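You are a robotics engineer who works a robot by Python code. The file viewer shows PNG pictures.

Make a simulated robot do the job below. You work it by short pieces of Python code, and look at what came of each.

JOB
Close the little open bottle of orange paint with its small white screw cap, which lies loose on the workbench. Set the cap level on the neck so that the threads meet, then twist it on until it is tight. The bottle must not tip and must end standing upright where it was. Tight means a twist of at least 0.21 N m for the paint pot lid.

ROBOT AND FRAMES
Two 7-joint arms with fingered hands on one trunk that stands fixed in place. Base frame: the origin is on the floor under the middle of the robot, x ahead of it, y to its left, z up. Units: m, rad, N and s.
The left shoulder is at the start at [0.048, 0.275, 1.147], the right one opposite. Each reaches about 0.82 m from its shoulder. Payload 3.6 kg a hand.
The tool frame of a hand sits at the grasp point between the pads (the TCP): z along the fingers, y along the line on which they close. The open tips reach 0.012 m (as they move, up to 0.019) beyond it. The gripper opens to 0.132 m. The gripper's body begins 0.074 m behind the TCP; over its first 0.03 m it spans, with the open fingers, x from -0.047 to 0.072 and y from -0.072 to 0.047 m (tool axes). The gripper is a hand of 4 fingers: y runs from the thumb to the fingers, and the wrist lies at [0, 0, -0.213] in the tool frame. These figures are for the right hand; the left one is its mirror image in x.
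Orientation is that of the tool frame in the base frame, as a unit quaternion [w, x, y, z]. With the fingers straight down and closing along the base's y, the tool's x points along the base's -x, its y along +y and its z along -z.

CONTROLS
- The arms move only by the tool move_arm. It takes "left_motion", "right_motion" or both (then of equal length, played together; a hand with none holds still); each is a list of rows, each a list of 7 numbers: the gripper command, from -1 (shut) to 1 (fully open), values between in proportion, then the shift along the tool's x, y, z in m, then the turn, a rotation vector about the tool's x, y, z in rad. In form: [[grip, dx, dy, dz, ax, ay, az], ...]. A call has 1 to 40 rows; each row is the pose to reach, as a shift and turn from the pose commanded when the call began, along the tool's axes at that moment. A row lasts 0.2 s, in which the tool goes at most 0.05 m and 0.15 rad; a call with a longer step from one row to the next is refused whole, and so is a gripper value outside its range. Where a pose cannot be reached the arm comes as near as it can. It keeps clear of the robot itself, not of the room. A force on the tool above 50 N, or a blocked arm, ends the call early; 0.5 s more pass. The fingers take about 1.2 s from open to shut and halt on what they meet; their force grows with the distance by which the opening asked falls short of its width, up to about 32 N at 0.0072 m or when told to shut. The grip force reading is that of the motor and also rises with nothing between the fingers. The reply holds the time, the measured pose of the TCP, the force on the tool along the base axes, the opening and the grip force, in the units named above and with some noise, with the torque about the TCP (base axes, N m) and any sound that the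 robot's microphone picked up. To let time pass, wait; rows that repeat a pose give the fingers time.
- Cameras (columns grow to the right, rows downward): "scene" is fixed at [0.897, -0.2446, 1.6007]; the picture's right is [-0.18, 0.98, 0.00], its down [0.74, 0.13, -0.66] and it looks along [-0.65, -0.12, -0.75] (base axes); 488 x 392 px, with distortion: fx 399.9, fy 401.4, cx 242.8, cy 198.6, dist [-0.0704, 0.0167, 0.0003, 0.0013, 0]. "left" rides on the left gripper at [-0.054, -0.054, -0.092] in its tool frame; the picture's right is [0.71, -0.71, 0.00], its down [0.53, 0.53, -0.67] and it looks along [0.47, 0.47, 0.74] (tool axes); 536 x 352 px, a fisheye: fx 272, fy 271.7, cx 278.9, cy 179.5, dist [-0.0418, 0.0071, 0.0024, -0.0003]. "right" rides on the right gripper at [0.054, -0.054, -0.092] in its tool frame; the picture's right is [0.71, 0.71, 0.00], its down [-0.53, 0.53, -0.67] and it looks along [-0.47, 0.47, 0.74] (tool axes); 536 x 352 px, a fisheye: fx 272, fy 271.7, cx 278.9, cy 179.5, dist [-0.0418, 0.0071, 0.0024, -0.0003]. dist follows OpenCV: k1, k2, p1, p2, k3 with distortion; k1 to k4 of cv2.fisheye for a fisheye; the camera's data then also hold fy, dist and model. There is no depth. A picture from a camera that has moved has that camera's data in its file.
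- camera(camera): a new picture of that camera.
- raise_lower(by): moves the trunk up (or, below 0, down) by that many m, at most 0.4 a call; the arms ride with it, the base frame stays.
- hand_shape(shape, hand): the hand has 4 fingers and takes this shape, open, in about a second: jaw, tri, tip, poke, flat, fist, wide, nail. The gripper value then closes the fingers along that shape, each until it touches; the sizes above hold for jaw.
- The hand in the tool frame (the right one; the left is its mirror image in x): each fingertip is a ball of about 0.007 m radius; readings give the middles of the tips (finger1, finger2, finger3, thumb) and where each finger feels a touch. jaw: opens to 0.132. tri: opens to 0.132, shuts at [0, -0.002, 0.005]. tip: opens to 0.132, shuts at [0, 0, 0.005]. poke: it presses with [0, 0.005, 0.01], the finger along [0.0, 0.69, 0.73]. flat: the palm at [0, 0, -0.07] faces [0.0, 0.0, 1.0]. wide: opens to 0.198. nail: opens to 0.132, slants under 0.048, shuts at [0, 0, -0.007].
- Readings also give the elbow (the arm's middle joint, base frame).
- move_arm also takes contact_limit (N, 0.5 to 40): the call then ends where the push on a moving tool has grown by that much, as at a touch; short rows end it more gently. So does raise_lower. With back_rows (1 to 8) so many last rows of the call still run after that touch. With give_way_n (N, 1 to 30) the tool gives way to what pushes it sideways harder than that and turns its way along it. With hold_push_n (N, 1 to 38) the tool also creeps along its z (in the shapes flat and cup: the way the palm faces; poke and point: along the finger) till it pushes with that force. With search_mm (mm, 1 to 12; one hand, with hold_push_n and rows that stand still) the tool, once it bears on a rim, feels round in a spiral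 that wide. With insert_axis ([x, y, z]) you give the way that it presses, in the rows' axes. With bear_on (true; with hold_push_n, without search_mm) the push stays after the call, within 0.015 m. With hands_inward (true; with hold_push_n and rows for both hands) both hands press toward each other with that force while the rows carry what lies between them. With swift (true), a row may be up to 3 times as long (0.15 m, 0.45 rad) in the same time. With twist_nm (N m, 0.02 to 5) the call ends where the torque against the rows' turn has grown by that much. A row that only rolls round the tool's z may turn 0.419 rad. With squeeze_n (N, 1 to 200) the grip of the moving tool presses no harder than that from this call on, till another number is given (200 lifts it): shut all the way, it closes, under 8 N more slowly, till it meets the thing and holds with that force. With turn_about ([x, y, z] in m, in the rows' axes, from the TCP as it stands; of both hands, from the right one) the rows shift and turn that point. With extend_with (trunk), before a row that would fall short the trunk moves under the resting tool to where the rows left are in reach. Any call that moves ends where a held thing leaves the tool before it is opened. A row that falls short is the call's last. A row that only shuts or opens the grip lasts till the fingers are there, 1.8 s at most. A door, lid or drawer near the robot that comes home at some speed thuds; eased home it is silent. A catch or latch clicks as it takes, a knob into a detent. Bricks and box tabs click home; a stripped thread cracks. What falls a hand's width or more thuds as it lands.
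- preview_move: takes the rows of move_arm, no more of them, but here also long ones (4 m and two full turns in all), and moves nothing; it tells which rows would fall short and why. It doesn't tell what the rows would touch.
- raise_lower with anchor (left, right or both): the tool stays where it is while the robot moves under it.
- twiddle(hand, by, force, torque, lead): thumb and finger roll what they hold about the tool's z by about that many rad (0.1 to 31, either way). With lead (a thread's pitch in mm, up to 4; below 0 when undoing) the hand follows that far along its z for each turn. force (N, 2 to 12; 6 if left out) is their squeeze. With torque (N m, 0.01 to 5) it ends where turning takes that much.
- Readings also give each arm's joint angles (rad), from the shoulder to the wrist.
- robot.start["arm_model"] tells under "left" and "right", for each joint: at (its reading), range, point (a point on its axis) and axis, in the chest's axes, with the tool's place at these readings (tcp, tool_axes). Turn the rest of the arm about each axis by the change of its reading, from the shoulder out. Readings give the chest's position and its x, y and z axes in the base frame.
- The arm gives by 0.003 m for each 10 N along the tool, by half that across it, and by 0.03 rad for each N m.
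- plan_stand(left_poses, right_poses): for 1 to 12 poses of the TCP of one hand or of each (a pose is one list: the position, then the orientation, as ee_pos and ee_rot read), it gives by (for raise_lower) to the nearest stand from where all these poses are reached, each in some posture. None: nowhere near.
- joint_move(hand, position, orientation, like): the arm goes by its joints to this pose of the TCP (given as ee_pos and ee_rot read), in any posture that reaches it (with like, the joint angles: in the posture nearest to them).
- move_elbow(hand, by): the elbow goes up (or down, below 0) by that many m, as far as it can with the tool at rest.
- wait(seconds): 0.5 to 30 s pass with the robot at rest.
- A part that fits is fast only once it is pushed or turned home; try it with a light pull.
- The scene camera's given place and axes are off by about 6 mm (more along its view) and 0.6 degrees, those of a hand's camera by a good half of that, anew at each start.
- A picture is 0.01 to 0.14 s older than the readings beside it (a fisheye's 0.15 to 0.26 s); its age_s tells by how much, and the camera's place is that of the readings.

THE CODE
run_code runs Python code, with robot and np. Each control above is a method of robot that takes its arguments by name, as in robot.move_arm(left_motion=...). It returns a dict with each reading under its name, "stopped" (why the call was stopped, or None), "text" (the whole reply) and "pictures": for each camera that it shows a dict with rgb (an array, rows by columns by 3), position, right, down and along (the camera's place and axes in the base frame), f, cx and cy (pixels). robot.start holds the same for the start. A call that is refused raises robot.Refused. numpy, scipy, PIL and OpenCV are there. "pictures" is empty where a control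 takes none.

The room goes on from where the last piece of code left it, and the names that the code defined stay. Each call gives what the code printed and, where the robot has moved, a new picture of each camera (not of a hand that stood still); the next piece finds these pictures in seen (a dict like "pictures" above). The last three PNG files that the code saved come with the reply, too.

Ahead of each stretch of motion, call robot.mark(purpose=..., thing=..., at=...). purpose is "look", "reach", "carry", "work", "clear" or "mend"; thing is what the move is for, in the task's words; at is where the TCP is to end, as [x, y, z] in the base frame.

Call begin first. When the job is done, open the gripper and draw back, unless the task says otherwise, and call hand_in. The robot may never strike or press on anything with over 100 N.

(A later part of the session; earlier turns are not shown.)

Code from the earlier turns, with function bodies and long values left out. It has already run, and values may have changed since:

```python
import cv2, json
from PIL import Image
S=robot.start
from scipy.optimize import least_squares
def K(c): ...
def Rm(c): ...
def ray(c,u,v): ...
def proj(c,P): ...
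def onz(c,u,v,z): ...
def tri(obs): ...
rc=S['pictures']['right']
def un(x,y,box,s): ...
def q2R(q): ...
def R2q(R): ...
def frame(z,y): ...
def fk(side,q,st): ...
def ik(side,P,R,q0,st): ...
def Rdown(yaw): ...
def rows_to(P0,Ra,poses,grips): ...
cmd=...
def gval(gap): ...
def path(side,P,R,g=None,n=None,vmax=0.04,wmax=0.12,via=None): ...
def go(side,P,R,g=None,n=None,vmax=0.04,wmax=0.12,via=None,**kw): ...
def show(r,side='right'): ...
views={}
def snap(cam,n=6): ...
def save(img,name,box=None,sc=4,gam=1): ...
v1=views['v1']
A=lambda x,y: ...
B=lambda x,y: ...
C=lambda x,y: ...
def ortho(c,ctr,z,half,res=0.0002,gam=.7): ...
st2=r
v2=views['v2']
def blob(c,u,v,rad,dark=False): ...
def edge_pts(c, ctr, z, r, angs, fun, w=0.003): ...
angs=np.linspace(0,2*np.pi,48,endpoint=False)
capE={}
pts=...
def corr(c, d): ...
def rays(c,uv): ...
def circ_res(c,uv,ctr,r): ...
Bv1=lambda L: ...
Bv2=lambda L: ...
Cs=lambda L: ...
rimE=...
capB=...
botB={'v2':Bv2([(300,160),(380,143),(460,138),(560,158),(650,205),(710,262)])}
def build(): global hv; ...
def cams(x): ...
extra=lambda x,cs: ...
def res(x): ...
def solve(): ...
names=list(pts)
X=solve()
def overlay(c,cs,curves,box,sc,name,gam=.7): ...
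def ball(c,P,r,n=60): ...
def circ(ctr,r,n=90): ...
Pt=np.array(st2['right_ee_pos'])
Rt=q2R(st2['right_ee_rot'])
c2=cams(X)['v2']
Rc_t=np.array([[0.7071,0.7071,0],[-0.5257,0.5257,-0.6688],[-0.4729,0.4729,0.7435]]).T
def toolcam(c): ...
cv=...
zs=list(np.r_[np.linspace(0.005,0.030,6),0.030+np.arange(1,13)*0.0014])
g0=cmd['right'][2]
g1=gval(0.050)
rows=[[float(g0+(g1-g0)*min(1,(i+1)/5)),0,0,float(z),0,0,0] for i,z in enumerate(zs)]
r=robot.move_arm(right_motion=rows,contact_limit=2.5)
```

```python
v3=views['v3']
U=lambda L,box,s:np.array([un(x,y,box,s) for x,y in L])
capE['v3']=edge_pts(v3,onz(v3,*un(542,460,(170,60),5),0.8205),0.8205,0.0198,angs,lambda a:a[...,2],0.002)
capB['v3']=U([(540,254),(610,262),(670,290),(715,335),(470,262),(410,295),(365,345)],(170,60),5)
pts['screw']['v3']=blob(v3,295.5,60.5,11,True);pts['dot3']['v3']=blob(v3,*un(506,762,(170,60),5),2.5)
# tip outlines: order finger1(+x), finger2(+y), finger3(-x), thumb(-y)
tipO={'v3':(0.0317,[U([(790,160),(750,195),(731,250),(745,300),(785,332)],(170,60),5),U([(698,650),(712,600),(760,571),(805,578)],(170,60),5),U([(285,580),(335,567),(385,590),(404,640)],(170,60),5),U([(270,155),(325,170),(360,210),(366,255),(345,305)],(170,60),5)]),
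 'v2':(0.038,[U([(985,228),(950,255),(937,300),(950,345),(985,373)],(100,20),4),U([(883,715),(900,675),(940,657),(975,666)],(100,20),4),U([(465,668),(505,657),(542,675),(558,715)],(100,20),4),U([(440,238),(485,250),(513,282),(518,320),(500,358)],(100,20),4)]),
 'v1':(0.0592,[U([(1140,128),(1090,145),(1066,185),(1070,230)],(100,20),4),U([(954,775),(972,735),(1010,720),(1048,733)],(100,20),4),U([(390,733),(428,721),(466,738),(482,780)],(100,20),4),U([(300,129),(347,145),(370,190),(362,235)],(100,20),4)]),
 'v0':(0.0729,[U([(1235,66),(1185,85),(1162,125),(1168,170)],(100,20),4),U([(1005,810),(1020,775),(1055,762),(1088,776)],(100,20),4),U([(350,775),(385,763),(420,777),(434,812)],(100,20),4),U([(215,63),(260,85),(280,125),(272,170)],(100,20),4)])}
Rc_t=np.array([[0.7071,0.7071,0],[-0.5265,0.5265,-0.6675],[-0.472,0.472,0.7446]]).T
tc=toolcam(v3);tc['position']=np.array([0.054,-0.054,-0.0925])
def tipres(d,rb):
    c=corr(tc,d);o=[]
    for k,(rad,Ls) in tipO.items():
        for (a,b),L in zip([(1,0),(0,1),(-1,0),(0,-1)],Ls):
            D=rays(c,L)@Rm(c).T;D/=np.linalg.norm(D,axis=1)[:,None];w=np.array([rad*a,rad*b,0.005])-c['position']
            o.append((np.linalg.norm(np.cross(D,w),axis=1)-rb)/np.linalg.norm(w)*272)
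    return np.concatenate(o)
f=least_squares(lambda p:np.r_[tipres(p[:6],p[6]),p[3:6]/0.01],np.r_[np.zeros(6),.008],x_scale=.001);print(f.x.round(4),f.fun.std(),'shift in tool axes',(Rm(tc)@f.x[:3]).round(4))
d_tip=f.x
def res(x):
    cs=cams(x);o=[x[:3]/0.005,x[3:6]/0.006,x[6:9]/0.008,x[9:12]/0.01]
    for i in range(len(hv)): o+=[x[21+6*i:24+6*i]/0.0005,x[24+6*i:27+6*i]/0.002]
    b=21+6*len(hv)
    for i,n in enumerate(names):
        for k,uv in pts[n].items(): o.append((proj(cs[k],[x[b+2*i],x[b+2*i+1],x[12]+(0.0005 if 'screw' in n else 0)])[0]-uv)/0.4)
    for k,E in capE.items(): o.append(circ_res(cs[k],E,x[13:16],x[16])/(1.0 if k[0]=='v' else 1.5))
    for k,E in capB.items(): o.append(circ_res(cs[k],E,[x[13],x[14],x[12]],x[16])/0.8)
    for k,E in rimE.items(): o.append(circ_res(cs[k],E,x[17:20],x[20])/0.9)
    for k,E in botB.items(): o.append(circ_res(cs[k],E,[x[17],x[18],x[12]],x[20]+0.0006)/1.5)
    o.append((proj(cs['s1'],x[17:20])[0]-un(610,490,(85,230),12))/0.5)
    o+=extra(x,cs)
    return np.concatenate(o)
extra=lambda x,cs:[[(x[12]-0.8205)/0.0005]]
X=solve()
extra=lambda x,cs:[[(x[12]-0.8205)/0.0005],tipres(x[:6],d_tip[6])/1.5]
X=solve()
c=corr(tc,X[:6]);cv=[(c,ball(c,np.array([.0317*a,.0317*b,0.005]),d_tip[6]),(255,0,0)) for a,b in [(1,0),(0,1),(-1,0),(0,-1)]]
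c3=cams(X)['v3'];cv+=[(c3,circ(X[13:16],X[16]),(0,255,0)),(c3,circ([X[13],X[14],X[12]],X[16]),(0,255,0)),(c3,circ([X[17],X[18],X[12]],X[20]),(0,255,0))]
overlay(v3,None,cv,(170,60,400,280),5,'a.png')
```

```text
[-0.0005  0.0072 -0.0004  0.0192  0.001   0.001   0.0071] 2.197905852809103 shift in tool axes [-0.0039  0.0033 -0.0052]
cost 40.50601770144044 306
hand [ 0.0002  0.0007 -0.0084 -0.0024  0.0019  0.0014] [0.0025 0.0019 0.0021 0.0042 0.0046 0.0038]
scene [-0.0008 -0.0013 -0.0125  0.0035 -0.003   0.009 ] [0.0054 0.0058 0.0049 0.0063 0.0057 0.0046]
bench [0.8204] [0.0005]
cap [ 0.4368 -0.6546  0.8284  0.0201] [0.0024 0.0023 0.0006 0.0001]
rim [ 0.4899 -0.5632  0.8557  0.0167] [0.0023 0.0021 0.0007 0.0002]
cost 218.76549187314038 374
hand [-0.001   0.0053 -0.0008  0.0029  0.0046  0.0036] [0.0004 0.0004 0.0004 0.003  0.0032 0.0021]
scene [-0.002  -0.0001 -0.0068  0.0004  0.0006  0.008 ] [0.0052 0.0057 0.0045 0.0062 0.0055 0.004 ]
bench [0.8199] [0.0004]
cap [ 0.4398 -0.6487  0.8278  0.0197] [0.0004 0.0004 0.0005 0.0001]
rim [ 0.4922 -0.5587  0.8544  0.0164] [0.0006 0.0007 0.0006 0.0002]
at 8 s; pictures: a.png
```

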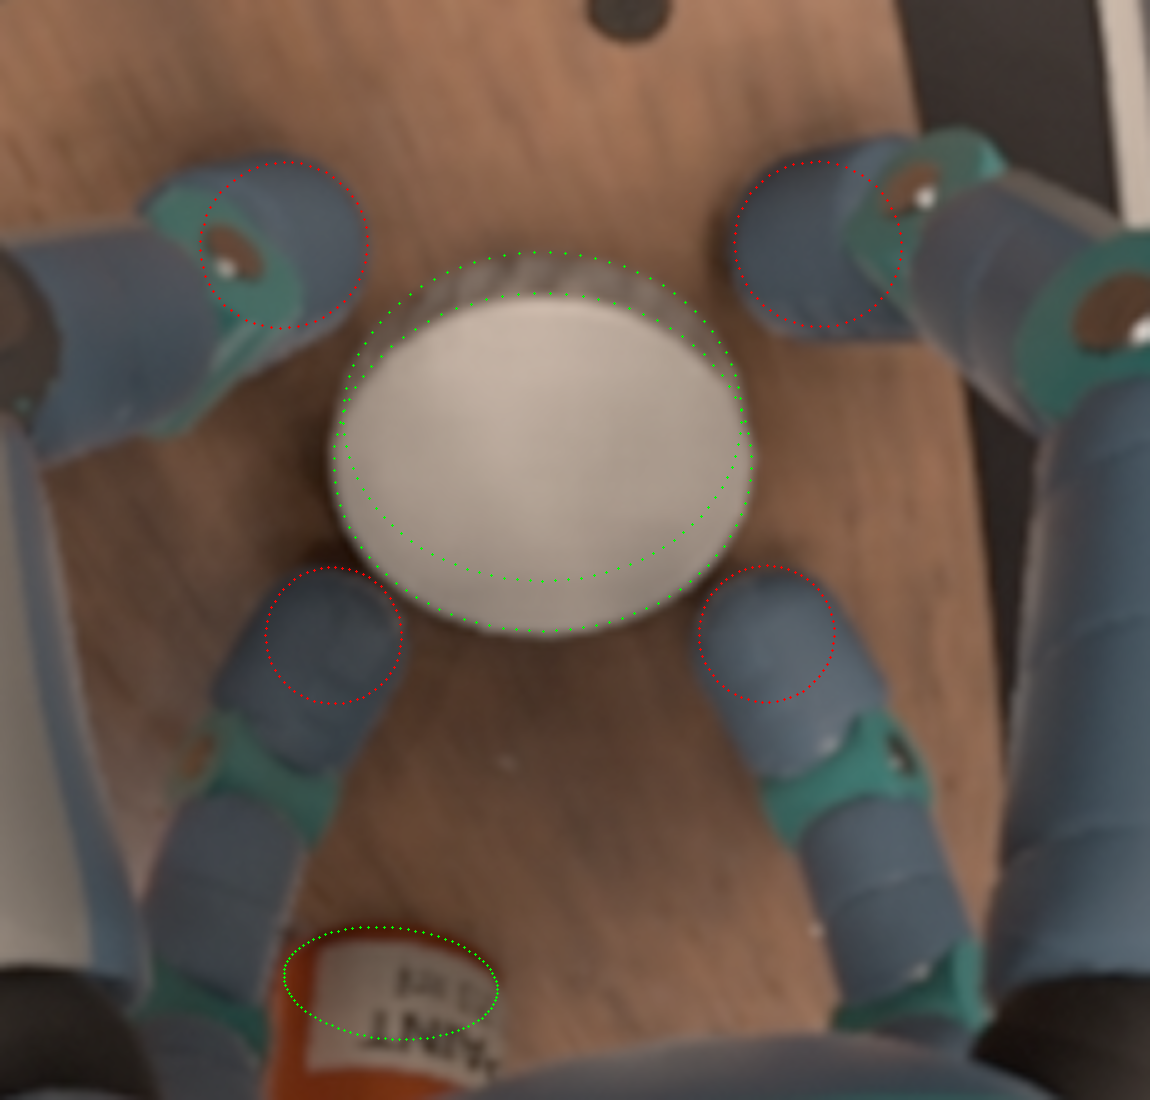

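```python
robot.mark(purpose='reach',thing='white screw cap',at=[0.439,-0.651,0.8335])
r=robot.move_arm(right_motion=[[-1,0,0,0,0,0,0]],squeeze_n=12)
show(r);st4=r
views['v4']=snap('right')
save(views['v4']['rgb'],'a.png',(170,60,400,280),5,.7)
```

```text
t: 8.9
right_ee_pos: [0.4387, -0.6516, 0.8325]
right_ee_rot: [-0.002, -0.24, 0.971, -0.003]
right_contact_force: [-0.1, -0.5, 1.6]
right_mean force: [0.24, 0.27, 2.54]
right_torque: [-0.02, 0.03, 0.0]
right_finger_gap: 0.0365
right_grip_force: 12.6
right_shape: jaw
right_fingertips: [[0.0233, -0.0004, 0.0053], [-0.0007, 0.0242, 0.0052], [-0.026, -0.0007, 0.0047], [0.0006, -0.0234, 0.0046]]
right_touch: [[0.0187, -0.0001, 0.0043], [0.0003, 0.0201, 0.0056], [-0.0209, 0.0002, 0.005], [0.0002, -0.0198, 0.0055]]
right_joint angles: [0.717, 1.377, -0.784, 1.056, 1.55, -1.405, -2.246]
right_elbow: [0.1636, -0.5678, 1.0935]
right joints allow a turn about the tool's z of: [5.236, -0.698]
trunk travel left (down, up): [-0.401, 0.275]
chest position: [0.0094, -0.0001, 1.1243]
chest axes: [[0.9993, 0.0, -0.0386], [0.0, 1.0, 0.0], [0.0386, 0.0, 0.9993]]
right pos sd [0. 0. 0.] img sd 3.11
at 9 s; pictures: scene, right, a.png
```

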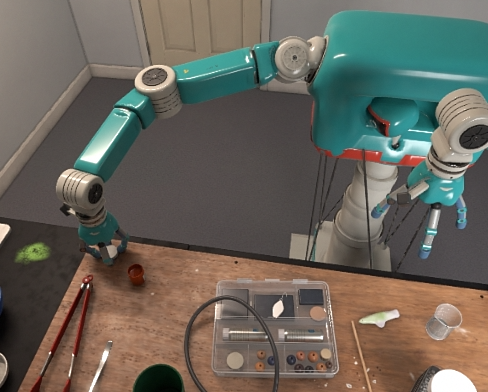

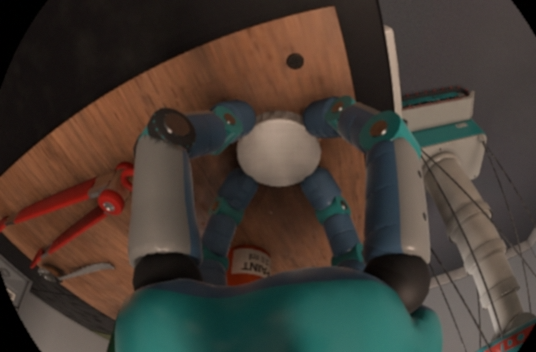

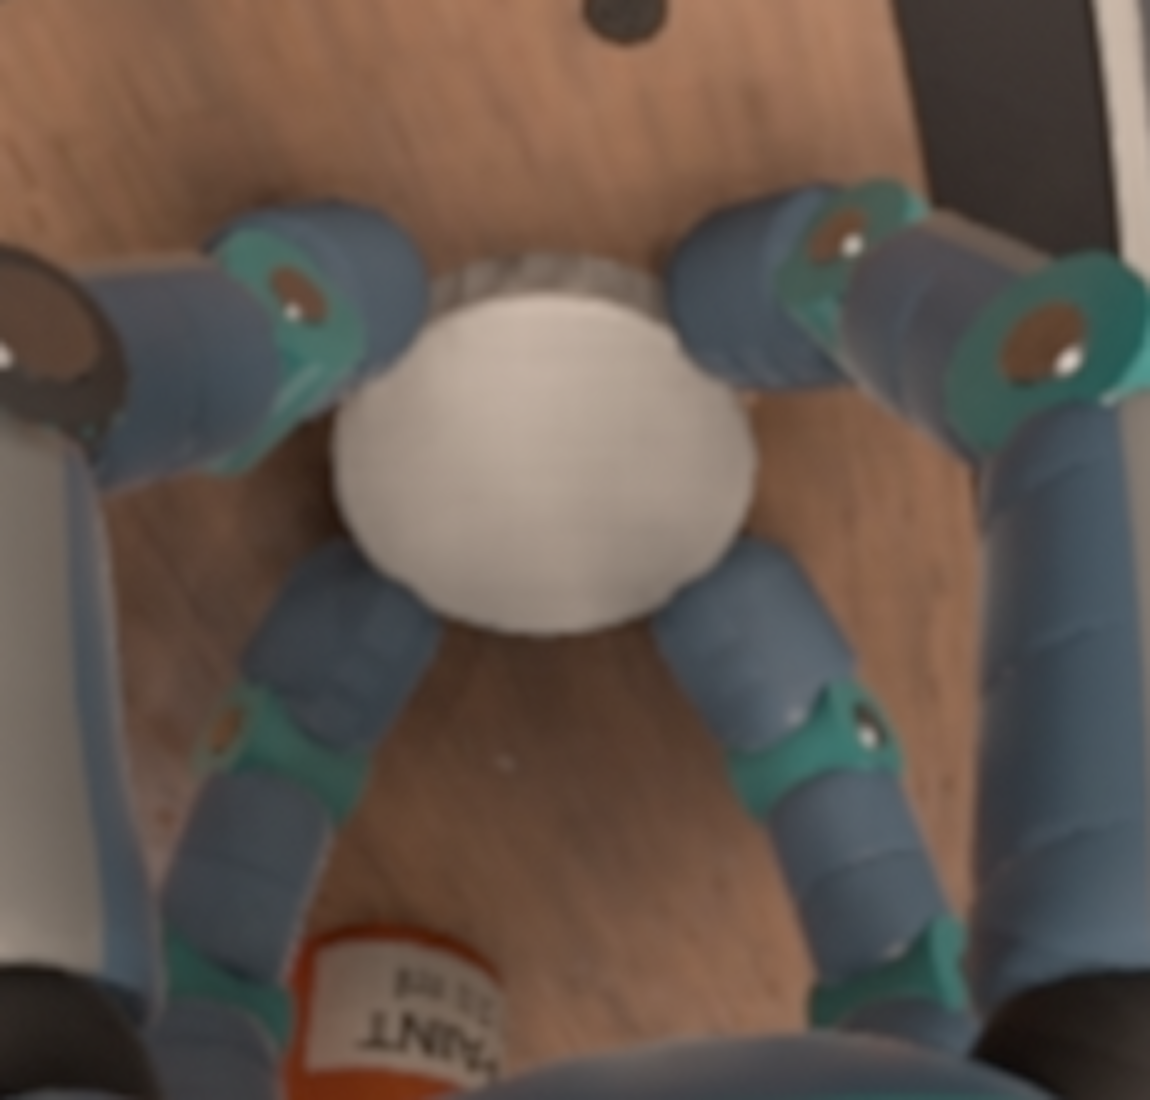

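```python
cmd['right']=[np.array([0.439,-0.6514,0.8324]),Rdown(28),-1.0]
robot.mark(purpose='carry',thing='white screw cap',at=[0.4925,-0.561,0.912])
r=go('right',[0.4925,-0.561,0.912],Rdown(74),via=np.array([0.439,-0.6514,0.925]),n=11)
show(r);st5=r
views['v5']=snap('right');views['s5']=snap('scene')
save(views['v5']['rgb'],'a.png',None,2.5,.7)
save(views['v5']['rgb'],'b.png',(210,50,350,200),8,.7)
```

```text
t: 11.5
right_ee_pos: [0.4929, -0.5597, 0.9114]
right_ee_rot: [-0.002, -0.601, 0.799, -0.002]
right_contact_force: [0.3, 0.2, -0.3]
right_torque: [0.01, -0.03, 0.02]
right_finger_gap: 0.0355
right_grip_force: 11.8
right_shape: jaw
right_fingertips: [[0.0233, -0.0004, 0.0053], [-0.0007, 0.0242, 0.0052], [-0.026, -0.0007, 0.0047], [0.0, -0.0229, 0.005]]
right_touch: [[0.019, 0.0, 0.0055], [0.0002, 0.0208, 0.0047], [-0.0201, 0.0003, 0.0049], [0.0001, -0.0183, 0.0064]]
right_joint angles: [0.939, 1.318, -0.771, 1.208, 1.482, -1.621, -2.793]
right_elbow: [0.1991, -0.5523, 1.1198]
right joints allow a turn about the tool's z of: [5.76, -0.175]
trunk travel left (down, up): [-0.401, 0.275]
chest position: [0.0095, -0.0002, 1.1243]
chest axes: [[0.9992, 0.0, -0.0387], [0.0, 1.0, 0.0001], [0.0387, -0.0001, 0.9992]]
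right pos sd [0. 0. 0.] img sd 3.92
scene pos sd [0. 0. 0.] img sd 0.71
at 12 s; pictures: scene, right, a.png, b.png
```

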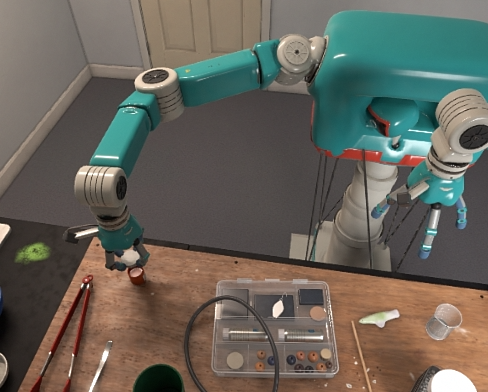

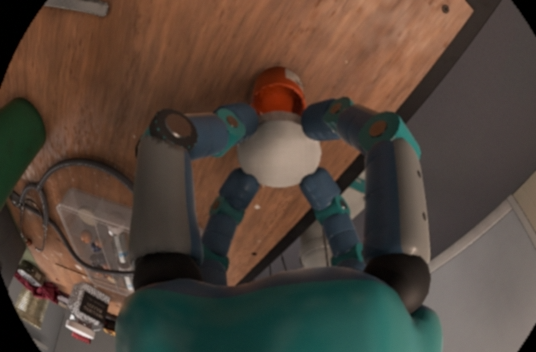

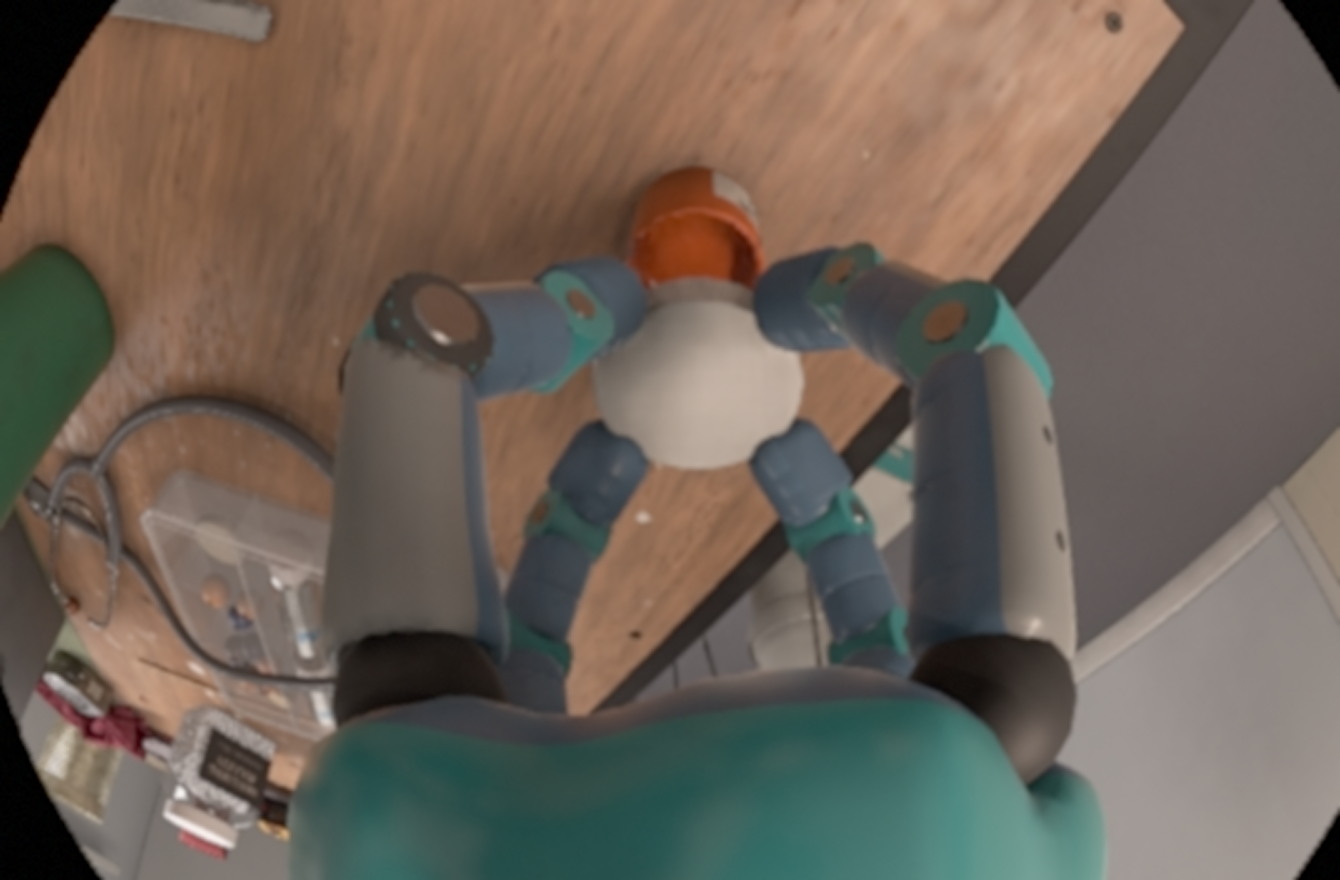

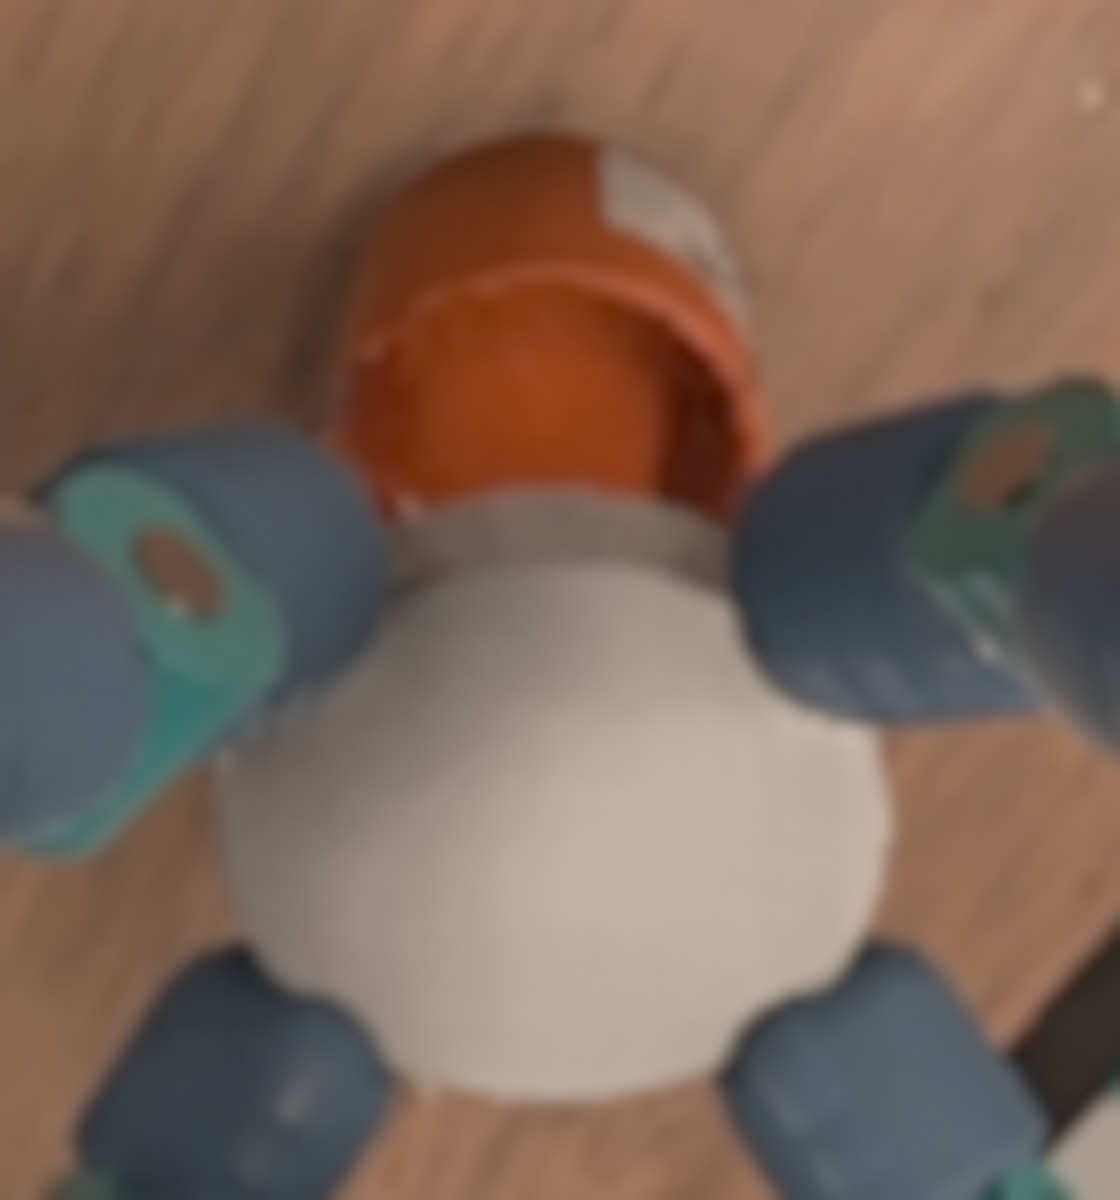

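```python
v5=views['v5'];v4=views['v4']
rimE['v5']=U([(343,430),(368,352),(415,305),(480,278),(550,270),(620,285),(685,325),(735,380),(755,450)],(210,50),8)
botB['v5']=U([(365,255),(400,198),(450,158),(510,136),(550,131),(595,140)],(210,50),8)
pts['screw']['v5']=blob(v5,*un(1114,21,(0,0),2.5),5.5,True)
pts['dot3']['v5']=blob(v5,*un(1090,93,(210,50),8),2.5)
pts['dot2']['v5']=blob(v5,*un(643,517,(0,0),2.5),4)
pts['screw2']['v5']=blob(v5,*un(636,634,(0,0),2.5),3.5,True)
pts['screw']['v4']=blob(v4,294.7,61,11,True);pts['dot3']['v4']=blob(v4,*un(505,762,(170,60),5),2.5)
# held cap outline in the tool frame, v4 against v5
def held(c,d):
    t=corr(tc,d);t['rgb']=c['rgb']
    ctr=onz(t,*un(545,460,(170,60),5),0.0045)
    a=np.radians(np.r_[np.linspace(35,60,6),np.linspace(118,152,8),np.linspace(212,235,6),np.linspace(298,332,8)])
    g=c['rgb'].astype(float)
    return t,edge_pts(t,ctr,0.0045,0.0198,a,lambda a:a[...,2],0.002)
Es={}
for k in ['v4','v5']:
    t,E=held(views[k],X[:6]);Es[k]=E;Pz=np.array([onz(t,*e,0.0045) for e in E])
    f=least_squares(lambda p:np.hypot(Pz[:,0]-p[0],Pz[:,1]-p[1])-p[2],[0,0,.02]);print(k,f.x.round(4),f.fun.std().round(5))
def heldres(x): return circ_res(corr(tc,x[:6]),Es['v4'],[-0.0011,0.0003,x[15]*-1+0.8328],x[16])/2.0
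for nm,extra in [('bench+held',lambda x,cs:[[(x[12]-0.8202)/0.0005],heldres(x)]),('bench only',lambda x,cs:[[(x[12]-0.8202)/0.0005]]),('held only',lambda x,cs:[heldres(x)])]:
    print(nm);X_=solve();c5=cams(X_)['v5']
    # cap axis in the base frame by this view
    t=corr(tc,X_[:6]);zc=0.8328-X_[15];Pz=np.array([onz(t,*e,zc) for e in Es['v5']])
    f=least_squares(lambda p:np.hypot(Pz[:,0]-p[0],Pz[:,1]-p[1])-p[2],[0,0,.02])
    pc=c5['position']+Rm(c5)@(Rm(t).T@(np.r_[f.x[:2],zc]-t['position']))
    print(' cap in tool',f.x.round(4),round(zc,4),'cap in base',pc.round(4),'rim - cap',(X_[17:20]-pc).round(4))
    if nm=='bench+held': X=X_
c5=cams(X)['v5']
overlay(v5,None,[(c5,circ(X[17:20],X[20]),(0,255,0)),(c5,circ([X[17],X[18],X[12]],X[20]+.0006),(0,255,0))],(210,50,350,200),8,'a.png')
```

```text
v4 [-0.0011  0.0003  0.02  ] 0.0006
v5 [-0.0004 -0.0002  0.0205] 0.00094
bench+held
cost 79.67991527524795 373
hand [-0.0014  0.0054 -0.0048  0.0001  0.0083  0.0042] [0.0005 0.0006 0.0009 0.0024 0.0033 0.0028]
scene [ 0.0017 -0.0008 -0.0123  0.0014 -0.0017  0.0076] [0.0052 0.0056 0.0045 0.0061 0.0055 0.0041]
bench [0.8201] [0.0005]
cap [ 0.4393 -0.6495  0.8282  0.0201] [0.0004 0.0005 0.0006 0.0001]
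rim [ 0.4918 -0.5586  0.8559  0.0165] [0.0005 0.0005 0.0006 0.0002]
 cap in tool [-0.0004 -0.      0.0212] 0.0046 cap in base [ 0.4926 -0.5605  0.9072] rim - cap [-0.0007  0.0019 -0.0514]
bench only
cost 59.03387873762773 345
hand [ 0.0001  0.0043 -0.0058 -0.0014  0.0052  0.0062] [0.0012 0.0009 0.0011 0.0025 0.0039 0.003 ]
scene [ 0.0008 -0.0012 -0.0133  0.0015 -0.0006  0.0101] [0.0052 0.0057 0.0046 0.0061 0.0056 0.0043]
bench [0.8201] [0.0005]
cap [ 0.4379 -0.6505  0.8283  0.0201] [0.0009 0.0009 0.0006 0.0001]
rim [ 0.4909 -0.5597  0.8558  0.0165] [0.0009 0.0008 0.0006 0.0002]
 cap in tool [ 0.0013 -0.0001  0.0213] 0.0045 cap in base [ 0.4917 -0.5618  0.9073] rim - cap [-0.0009  0.0021 -0.0515]
held only
cost 75.59282887239083 372
hand [-0.0015 -0.0007  0.0017  0.0001  0.0088  0.0042] [0.0005 0.0031 0.0033 0.0024 0.0033 0.0028]
scene [ 0.0013  0.0022 -0.008  -0.0013 -0.0006  0.0071] [0.0052 0.0058 0.005  0.0062 0.0055 0.0041]
bench [0.8109] [0.0046]
cap [ 0.4393 -0.6496  0.819   0.0201] [0.0004 0.0005 0.0046 0.0001]
rim [ 0.4918 -0.5586  0.8467  0.0165] [0.0005 0.0005 0.0046 0.0002]
 cap in tool [-0.0004 -0.      0.0213] 0.0138 cap in base [ 0.4926 -0.5604  0.898 ] rim - cap [-0.0007  0.0018 -0.0513]
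at 12 s; pictures: a.png
```

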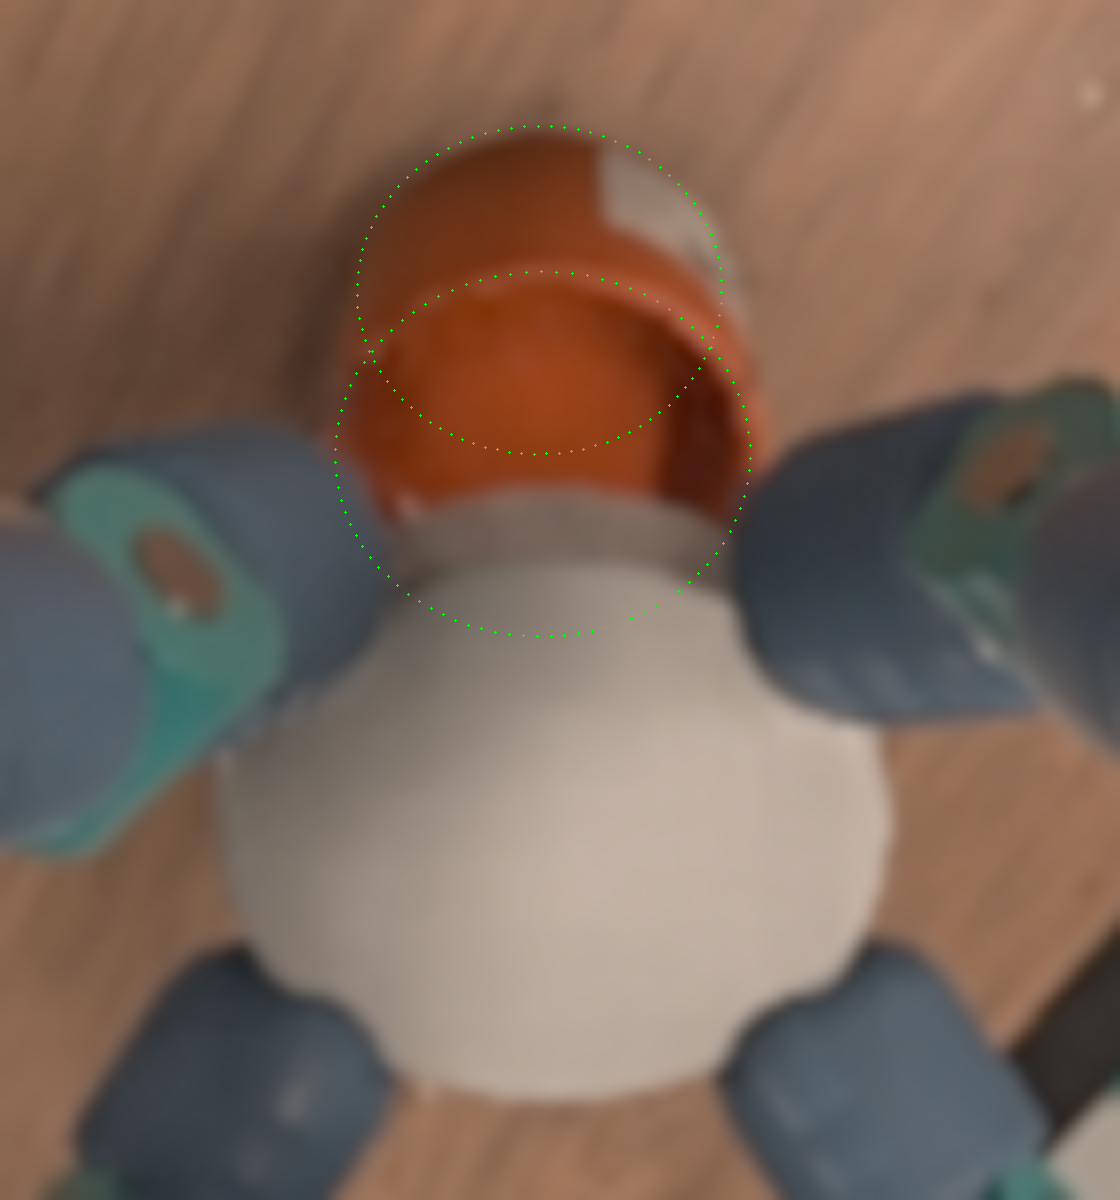

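```python
robot.mark(purpose='carry',thing='white screw cap',at=[0.4918,-0.5597,0.8725])
r=go('right',cmd['right'][0]+[-0.0007,0.0012,-0.0395],Rdown(74),n=5)
show(r);st6=r
views['v6']=snap('right');views['s6']=snap('scene');v6=views['v6']
c6=corr(v6,X[:6])
overlay(v6,None,[(c6,circ(X[17:20],X[20]),(0,255,0)),(c6,circ([X[17],X[18],X[12]],X[20]+.0006),(0,255,0))],(210,50,350,200),8,'a.png')
save(v6['rgb'],'b.png',None,2.5,.7)
save(views['s6']['rgb'],'c.png',(95,225,175,305),12,.7)
```

```text
t: 12.8
right_ee_pos: [0.493, -0.5596, 0.873]
right_ee_rot: [-0.002, -0.601, 0.799, -0.001]
right_contact_force: [0.5, -0.3, 1.1]
right_torque: [-0.03, -0.01, 0.04]
right_finger_gap: 0.0355
right_grip_force: 11.9
right_shape: jaw
right_fingertips: [[0.0233, -0.0004, 0.0053], [-0.0007, 0.0242, 0.0052], [-0.026, -0.0007, 0.0047], [0.0, -0.0229, 0.005]]
right_touch: [[0.0187, 0.0003, 0.0054], [0.0, 0.0194, 0.0045], [-0.0212, 0.001, 0.0057], [-0.0002, -0.0188, 0.0068]]
right_joint angles: [0.88, 1.283, -0.78, 1.196, 1.461, -1.55, -2.794]
right_elbow: [0.2012, -0.5488, 1.0974]
right joints allow a turn about the tool's z of: [5.76, -0.175]
trunk travel left (down, up): [-0.401, 0.275]
chest position: [0.0095, -0.0002, 1.1243]
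chest axes: [[0.9992, 0.0, -0.0387], [0.0, 1.0, 0.0001], [0.0387, -0.0001, 0.9992]]
right pos sd [0. 0. 0.] img sd 3.46
scene pos sd [0. 0. 0.] img sd 0.71
at 13 s; pictures: scene, right, a.png, b.png, c.png
```

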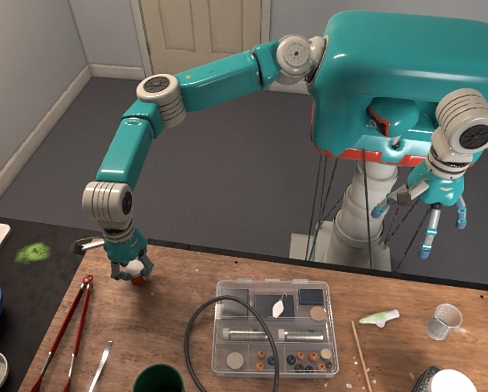

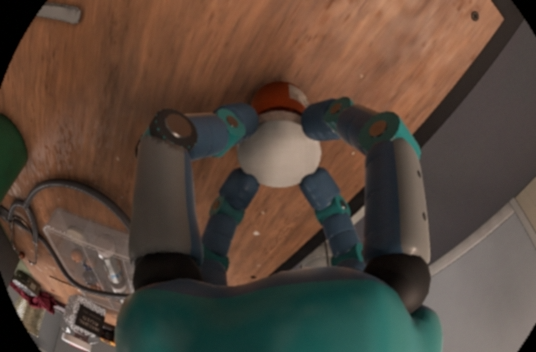

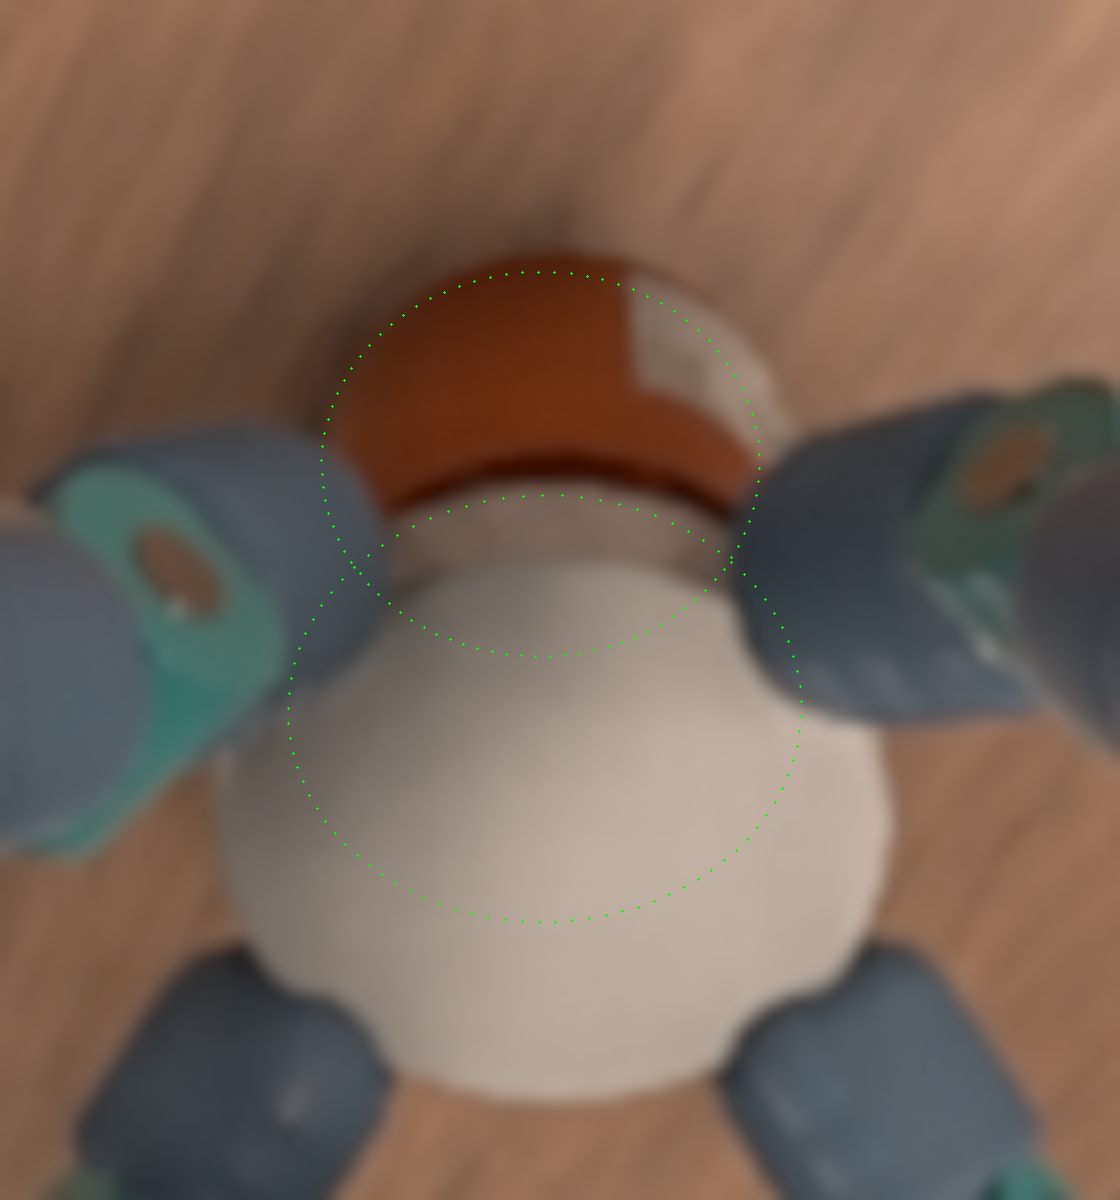

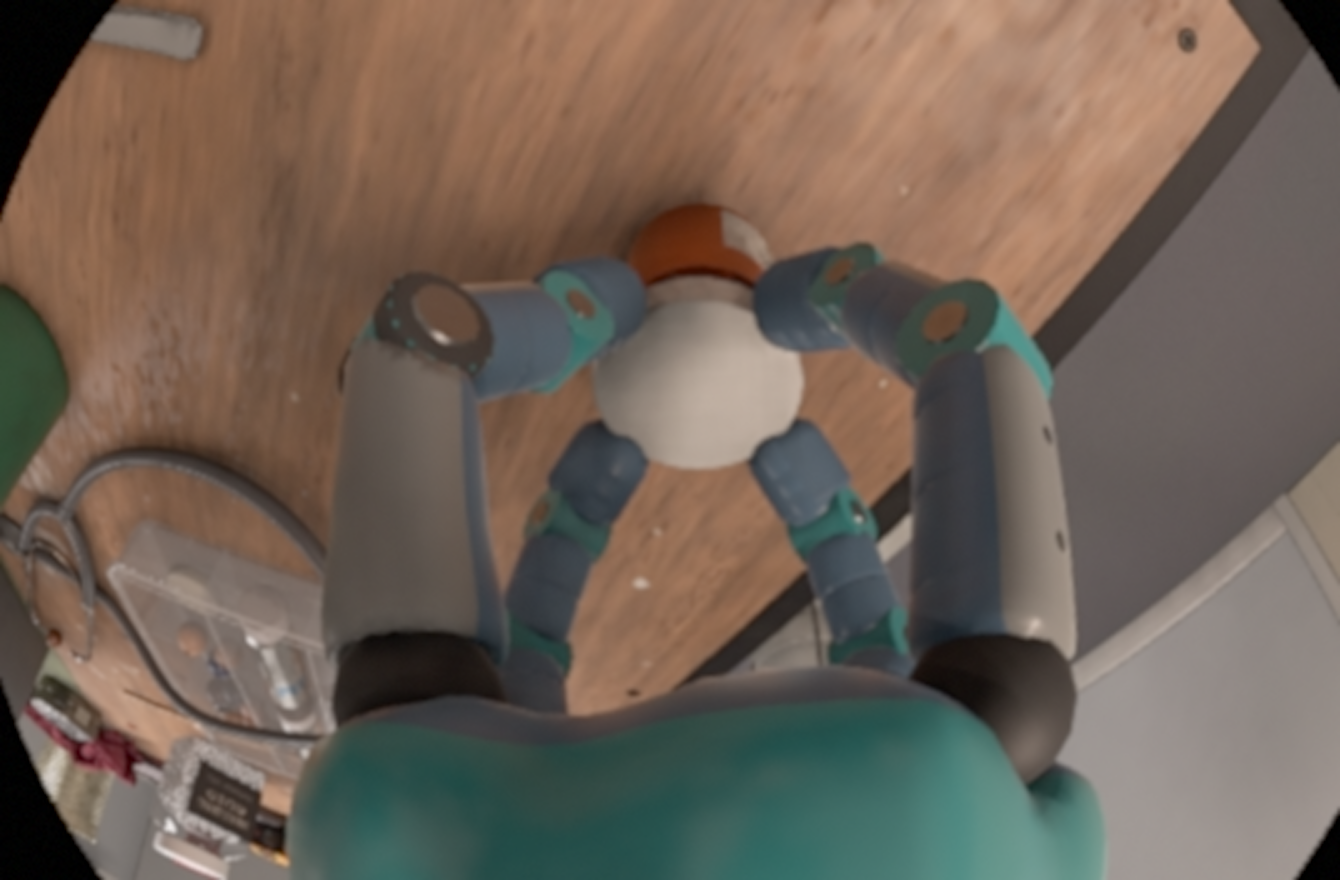

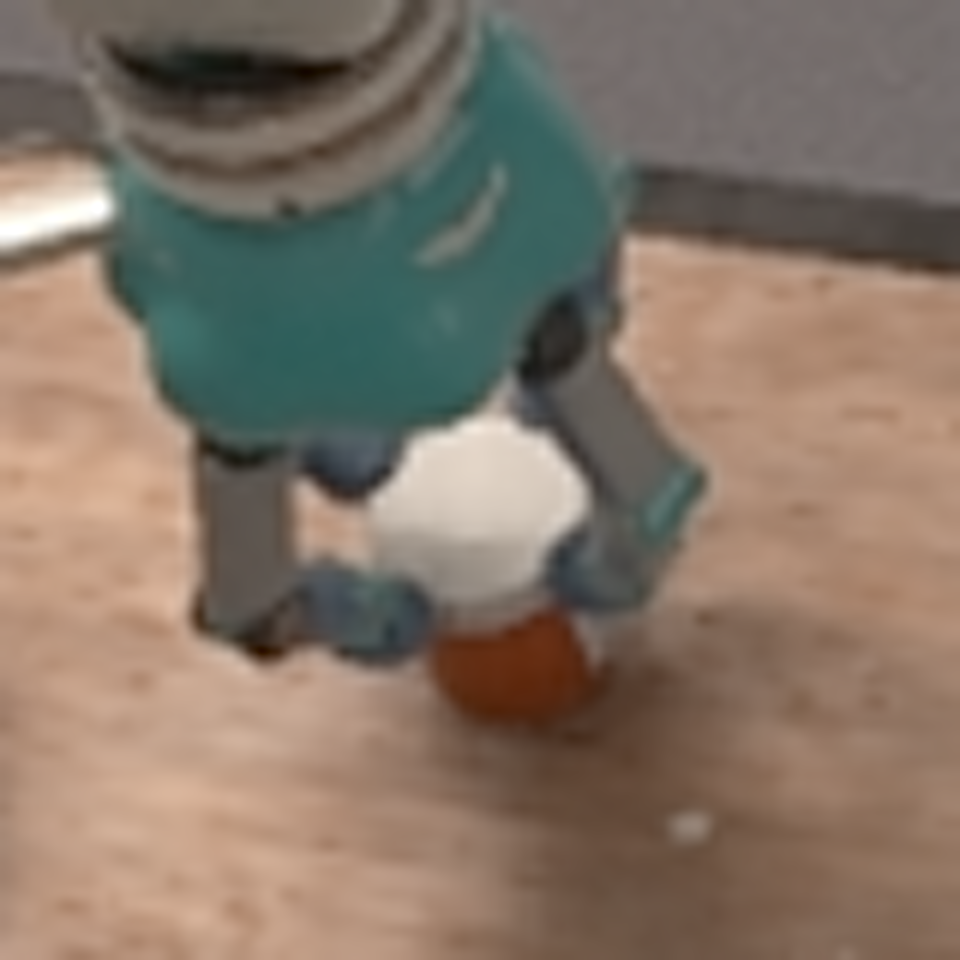

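```python
pts['screw']['v6']=blob(v6,*un(1187,40,(0,0),2.5),6,True)
pts['dot3']['v6']=blob(v6,*un(904,190,(0,0),2.5),2.5)
pts['dot2']['v6']=blob(v6,*un(641,583,(0,0),2.5),4.5)
pts['screw2']['v6']=blob(v6,*un(633,692,(0,0),2.5),3.5,True)
pts['dot5']={'v5':blob(v5,*un(337,342,(0,0),2.5),2.5),'v6':blob(v6,*un(295,397,(0,0),2.5),2.5)}
pts['dot6']={'v1':blob(v1,*un(756,296,(0,0),2.5),2.5),'v6':blob(v6,*un(883,384,(0,0),2.5),2.5)}
pts['dot4']={'v2':blob(v2,*un(411,1047,(200,50),5),2.5),'v1':blob(v1,*un(776,638,(100,20),4),2.),'v6':blob(v6,*un(657,532,(0,0),2.5),2.5)}
names=list(pts)
botB['v6']=U([(345,385),(385,325),(440,282),(500,257),(555,250),(620,259),(690,292)],(210,50),8)
extra=lambda x,cs:[[(x[12]-0.8202)/0.0005],heldres(x)]
X=solve();cs=cams(X)
b=21+6*len(hv)
for i,n in enumerate(names): print(n,{k:(proj(cs[k],[X[b+2*i],X[b+2*i+1],X[12]])[0]-uv).round(1).tolist() for k,uv in pts[n].items()})
def tool_of(c,x):
    t=corr(tc,x[:6]);R=Rm(c)@Rm(t).T;return c['position']-R@t['position'],R
for k in ['v4','v5','v6']:
    P,R=tool_of(cs[k],X);print(k,P.round(4),R[:,2].round(4),'rim in tool',((X[17:20]-P)@R).round(4))
c6=cs['v6'];P,R=tool_of(c6,X);t=corr(tc,X[:6])
overlay(v6,None,[(c6,circ(X[17:20],X[20]),(0,255,0)),(c6,circ([X[17],X[18],X[12]],X[20]+.0006),(0,255,0)),(t,circ([-0.0011,0.0003,0.0046],0.0201),(0,255,255)),(t,circ([-0.0011,0.0003,0.0127],0.0201),(0,255,255))],(230,70,330,200),10,'a.png',.5)
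```

```text
cost 4055.763342619647 408
hand [-0.0045  0.0047 -0.0068 -0.0048  0.0264  0.0113] [0.0005 0.0005 0.0008 0.002  0.003  0.0027]
scene [ 0.0106  0.0017 -0.0087  0.0021 -0.0099  0.014 ] [0.0051 0.0056 0.0044 0.0061 0.0054 0.0039]
bench [0.8201] [0.0005]
cap [ 0.4384 -0.6493  0.828   0.0204] [0.0004 0.0004 0.0006 0.0001]
rim [ 0.4916 -0.5571  0.8563  0.0176] [0.0004 0.0005 0.0006 0.0002]
screw {'v1': [-0.4, -0.5], 'v2': [0.2, 0.5], 's1': [-0.4, -0.2], 'v3': [-0.5, -0.3], 'v5': [-0.8, -0.5], 'v4': [0.3, -0.5], 'v6': [-0.0, -0.0]}
dot1 {'v1': [-0.6, -0.2], 's1': [1.0, -0.3]}
dot2 {'v0': [0.1, -0.1], 'v1': [-4.4, -0.7], 's1': [0.3, 0.3], 'v5': [-0.2, 0.6], 'v6': [1.6, 3.9]}
dot3 {'v1': [-1.1, 0.1], 'v2': [-2.4, -0.5], 'v3': [-1.0, -0.4], 'v5': [0.4, 0.7], 'v4': [-0.2, 0.1], 'v6': [1.7, 3.3]}
screw2 {'v0': [-1.3, -0.0], 's1': [-0.4, 0.5], 'v5': [-0.9, -0.4], 'v6': [1.3, 2.4]}
dot5 {'v5': [-0.1, -2.4], 'v6': [0.1, 2.2]}
dot6 {'v1': [-2.7, 0.5], 'v6': [1.1, 2.3]}
dot4 {'v2': [8.3, 2.3], 'v1': [10.6, 0.4], 'v6': [-7.2, -15.3]}
v4 [ 0.4368 -0.6511  0.8327] [-0.005  -0.0048 -1.    ] rim in tool [-0.0922  0.0575 -0.0243]
v5 [ 0.4933 -0.5599  0.9106] [-0.004  -0.0041 -1.    ] rim in tool [-0.0025  0.0023  0.0543]
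v6 [ 0.4935 -0.5587  0.872 ] [-0.004  -0.0063 -1.    ] rim in tool [-0.0011  0.0023  0.0157]
at 13 s; pictures: a.png
```

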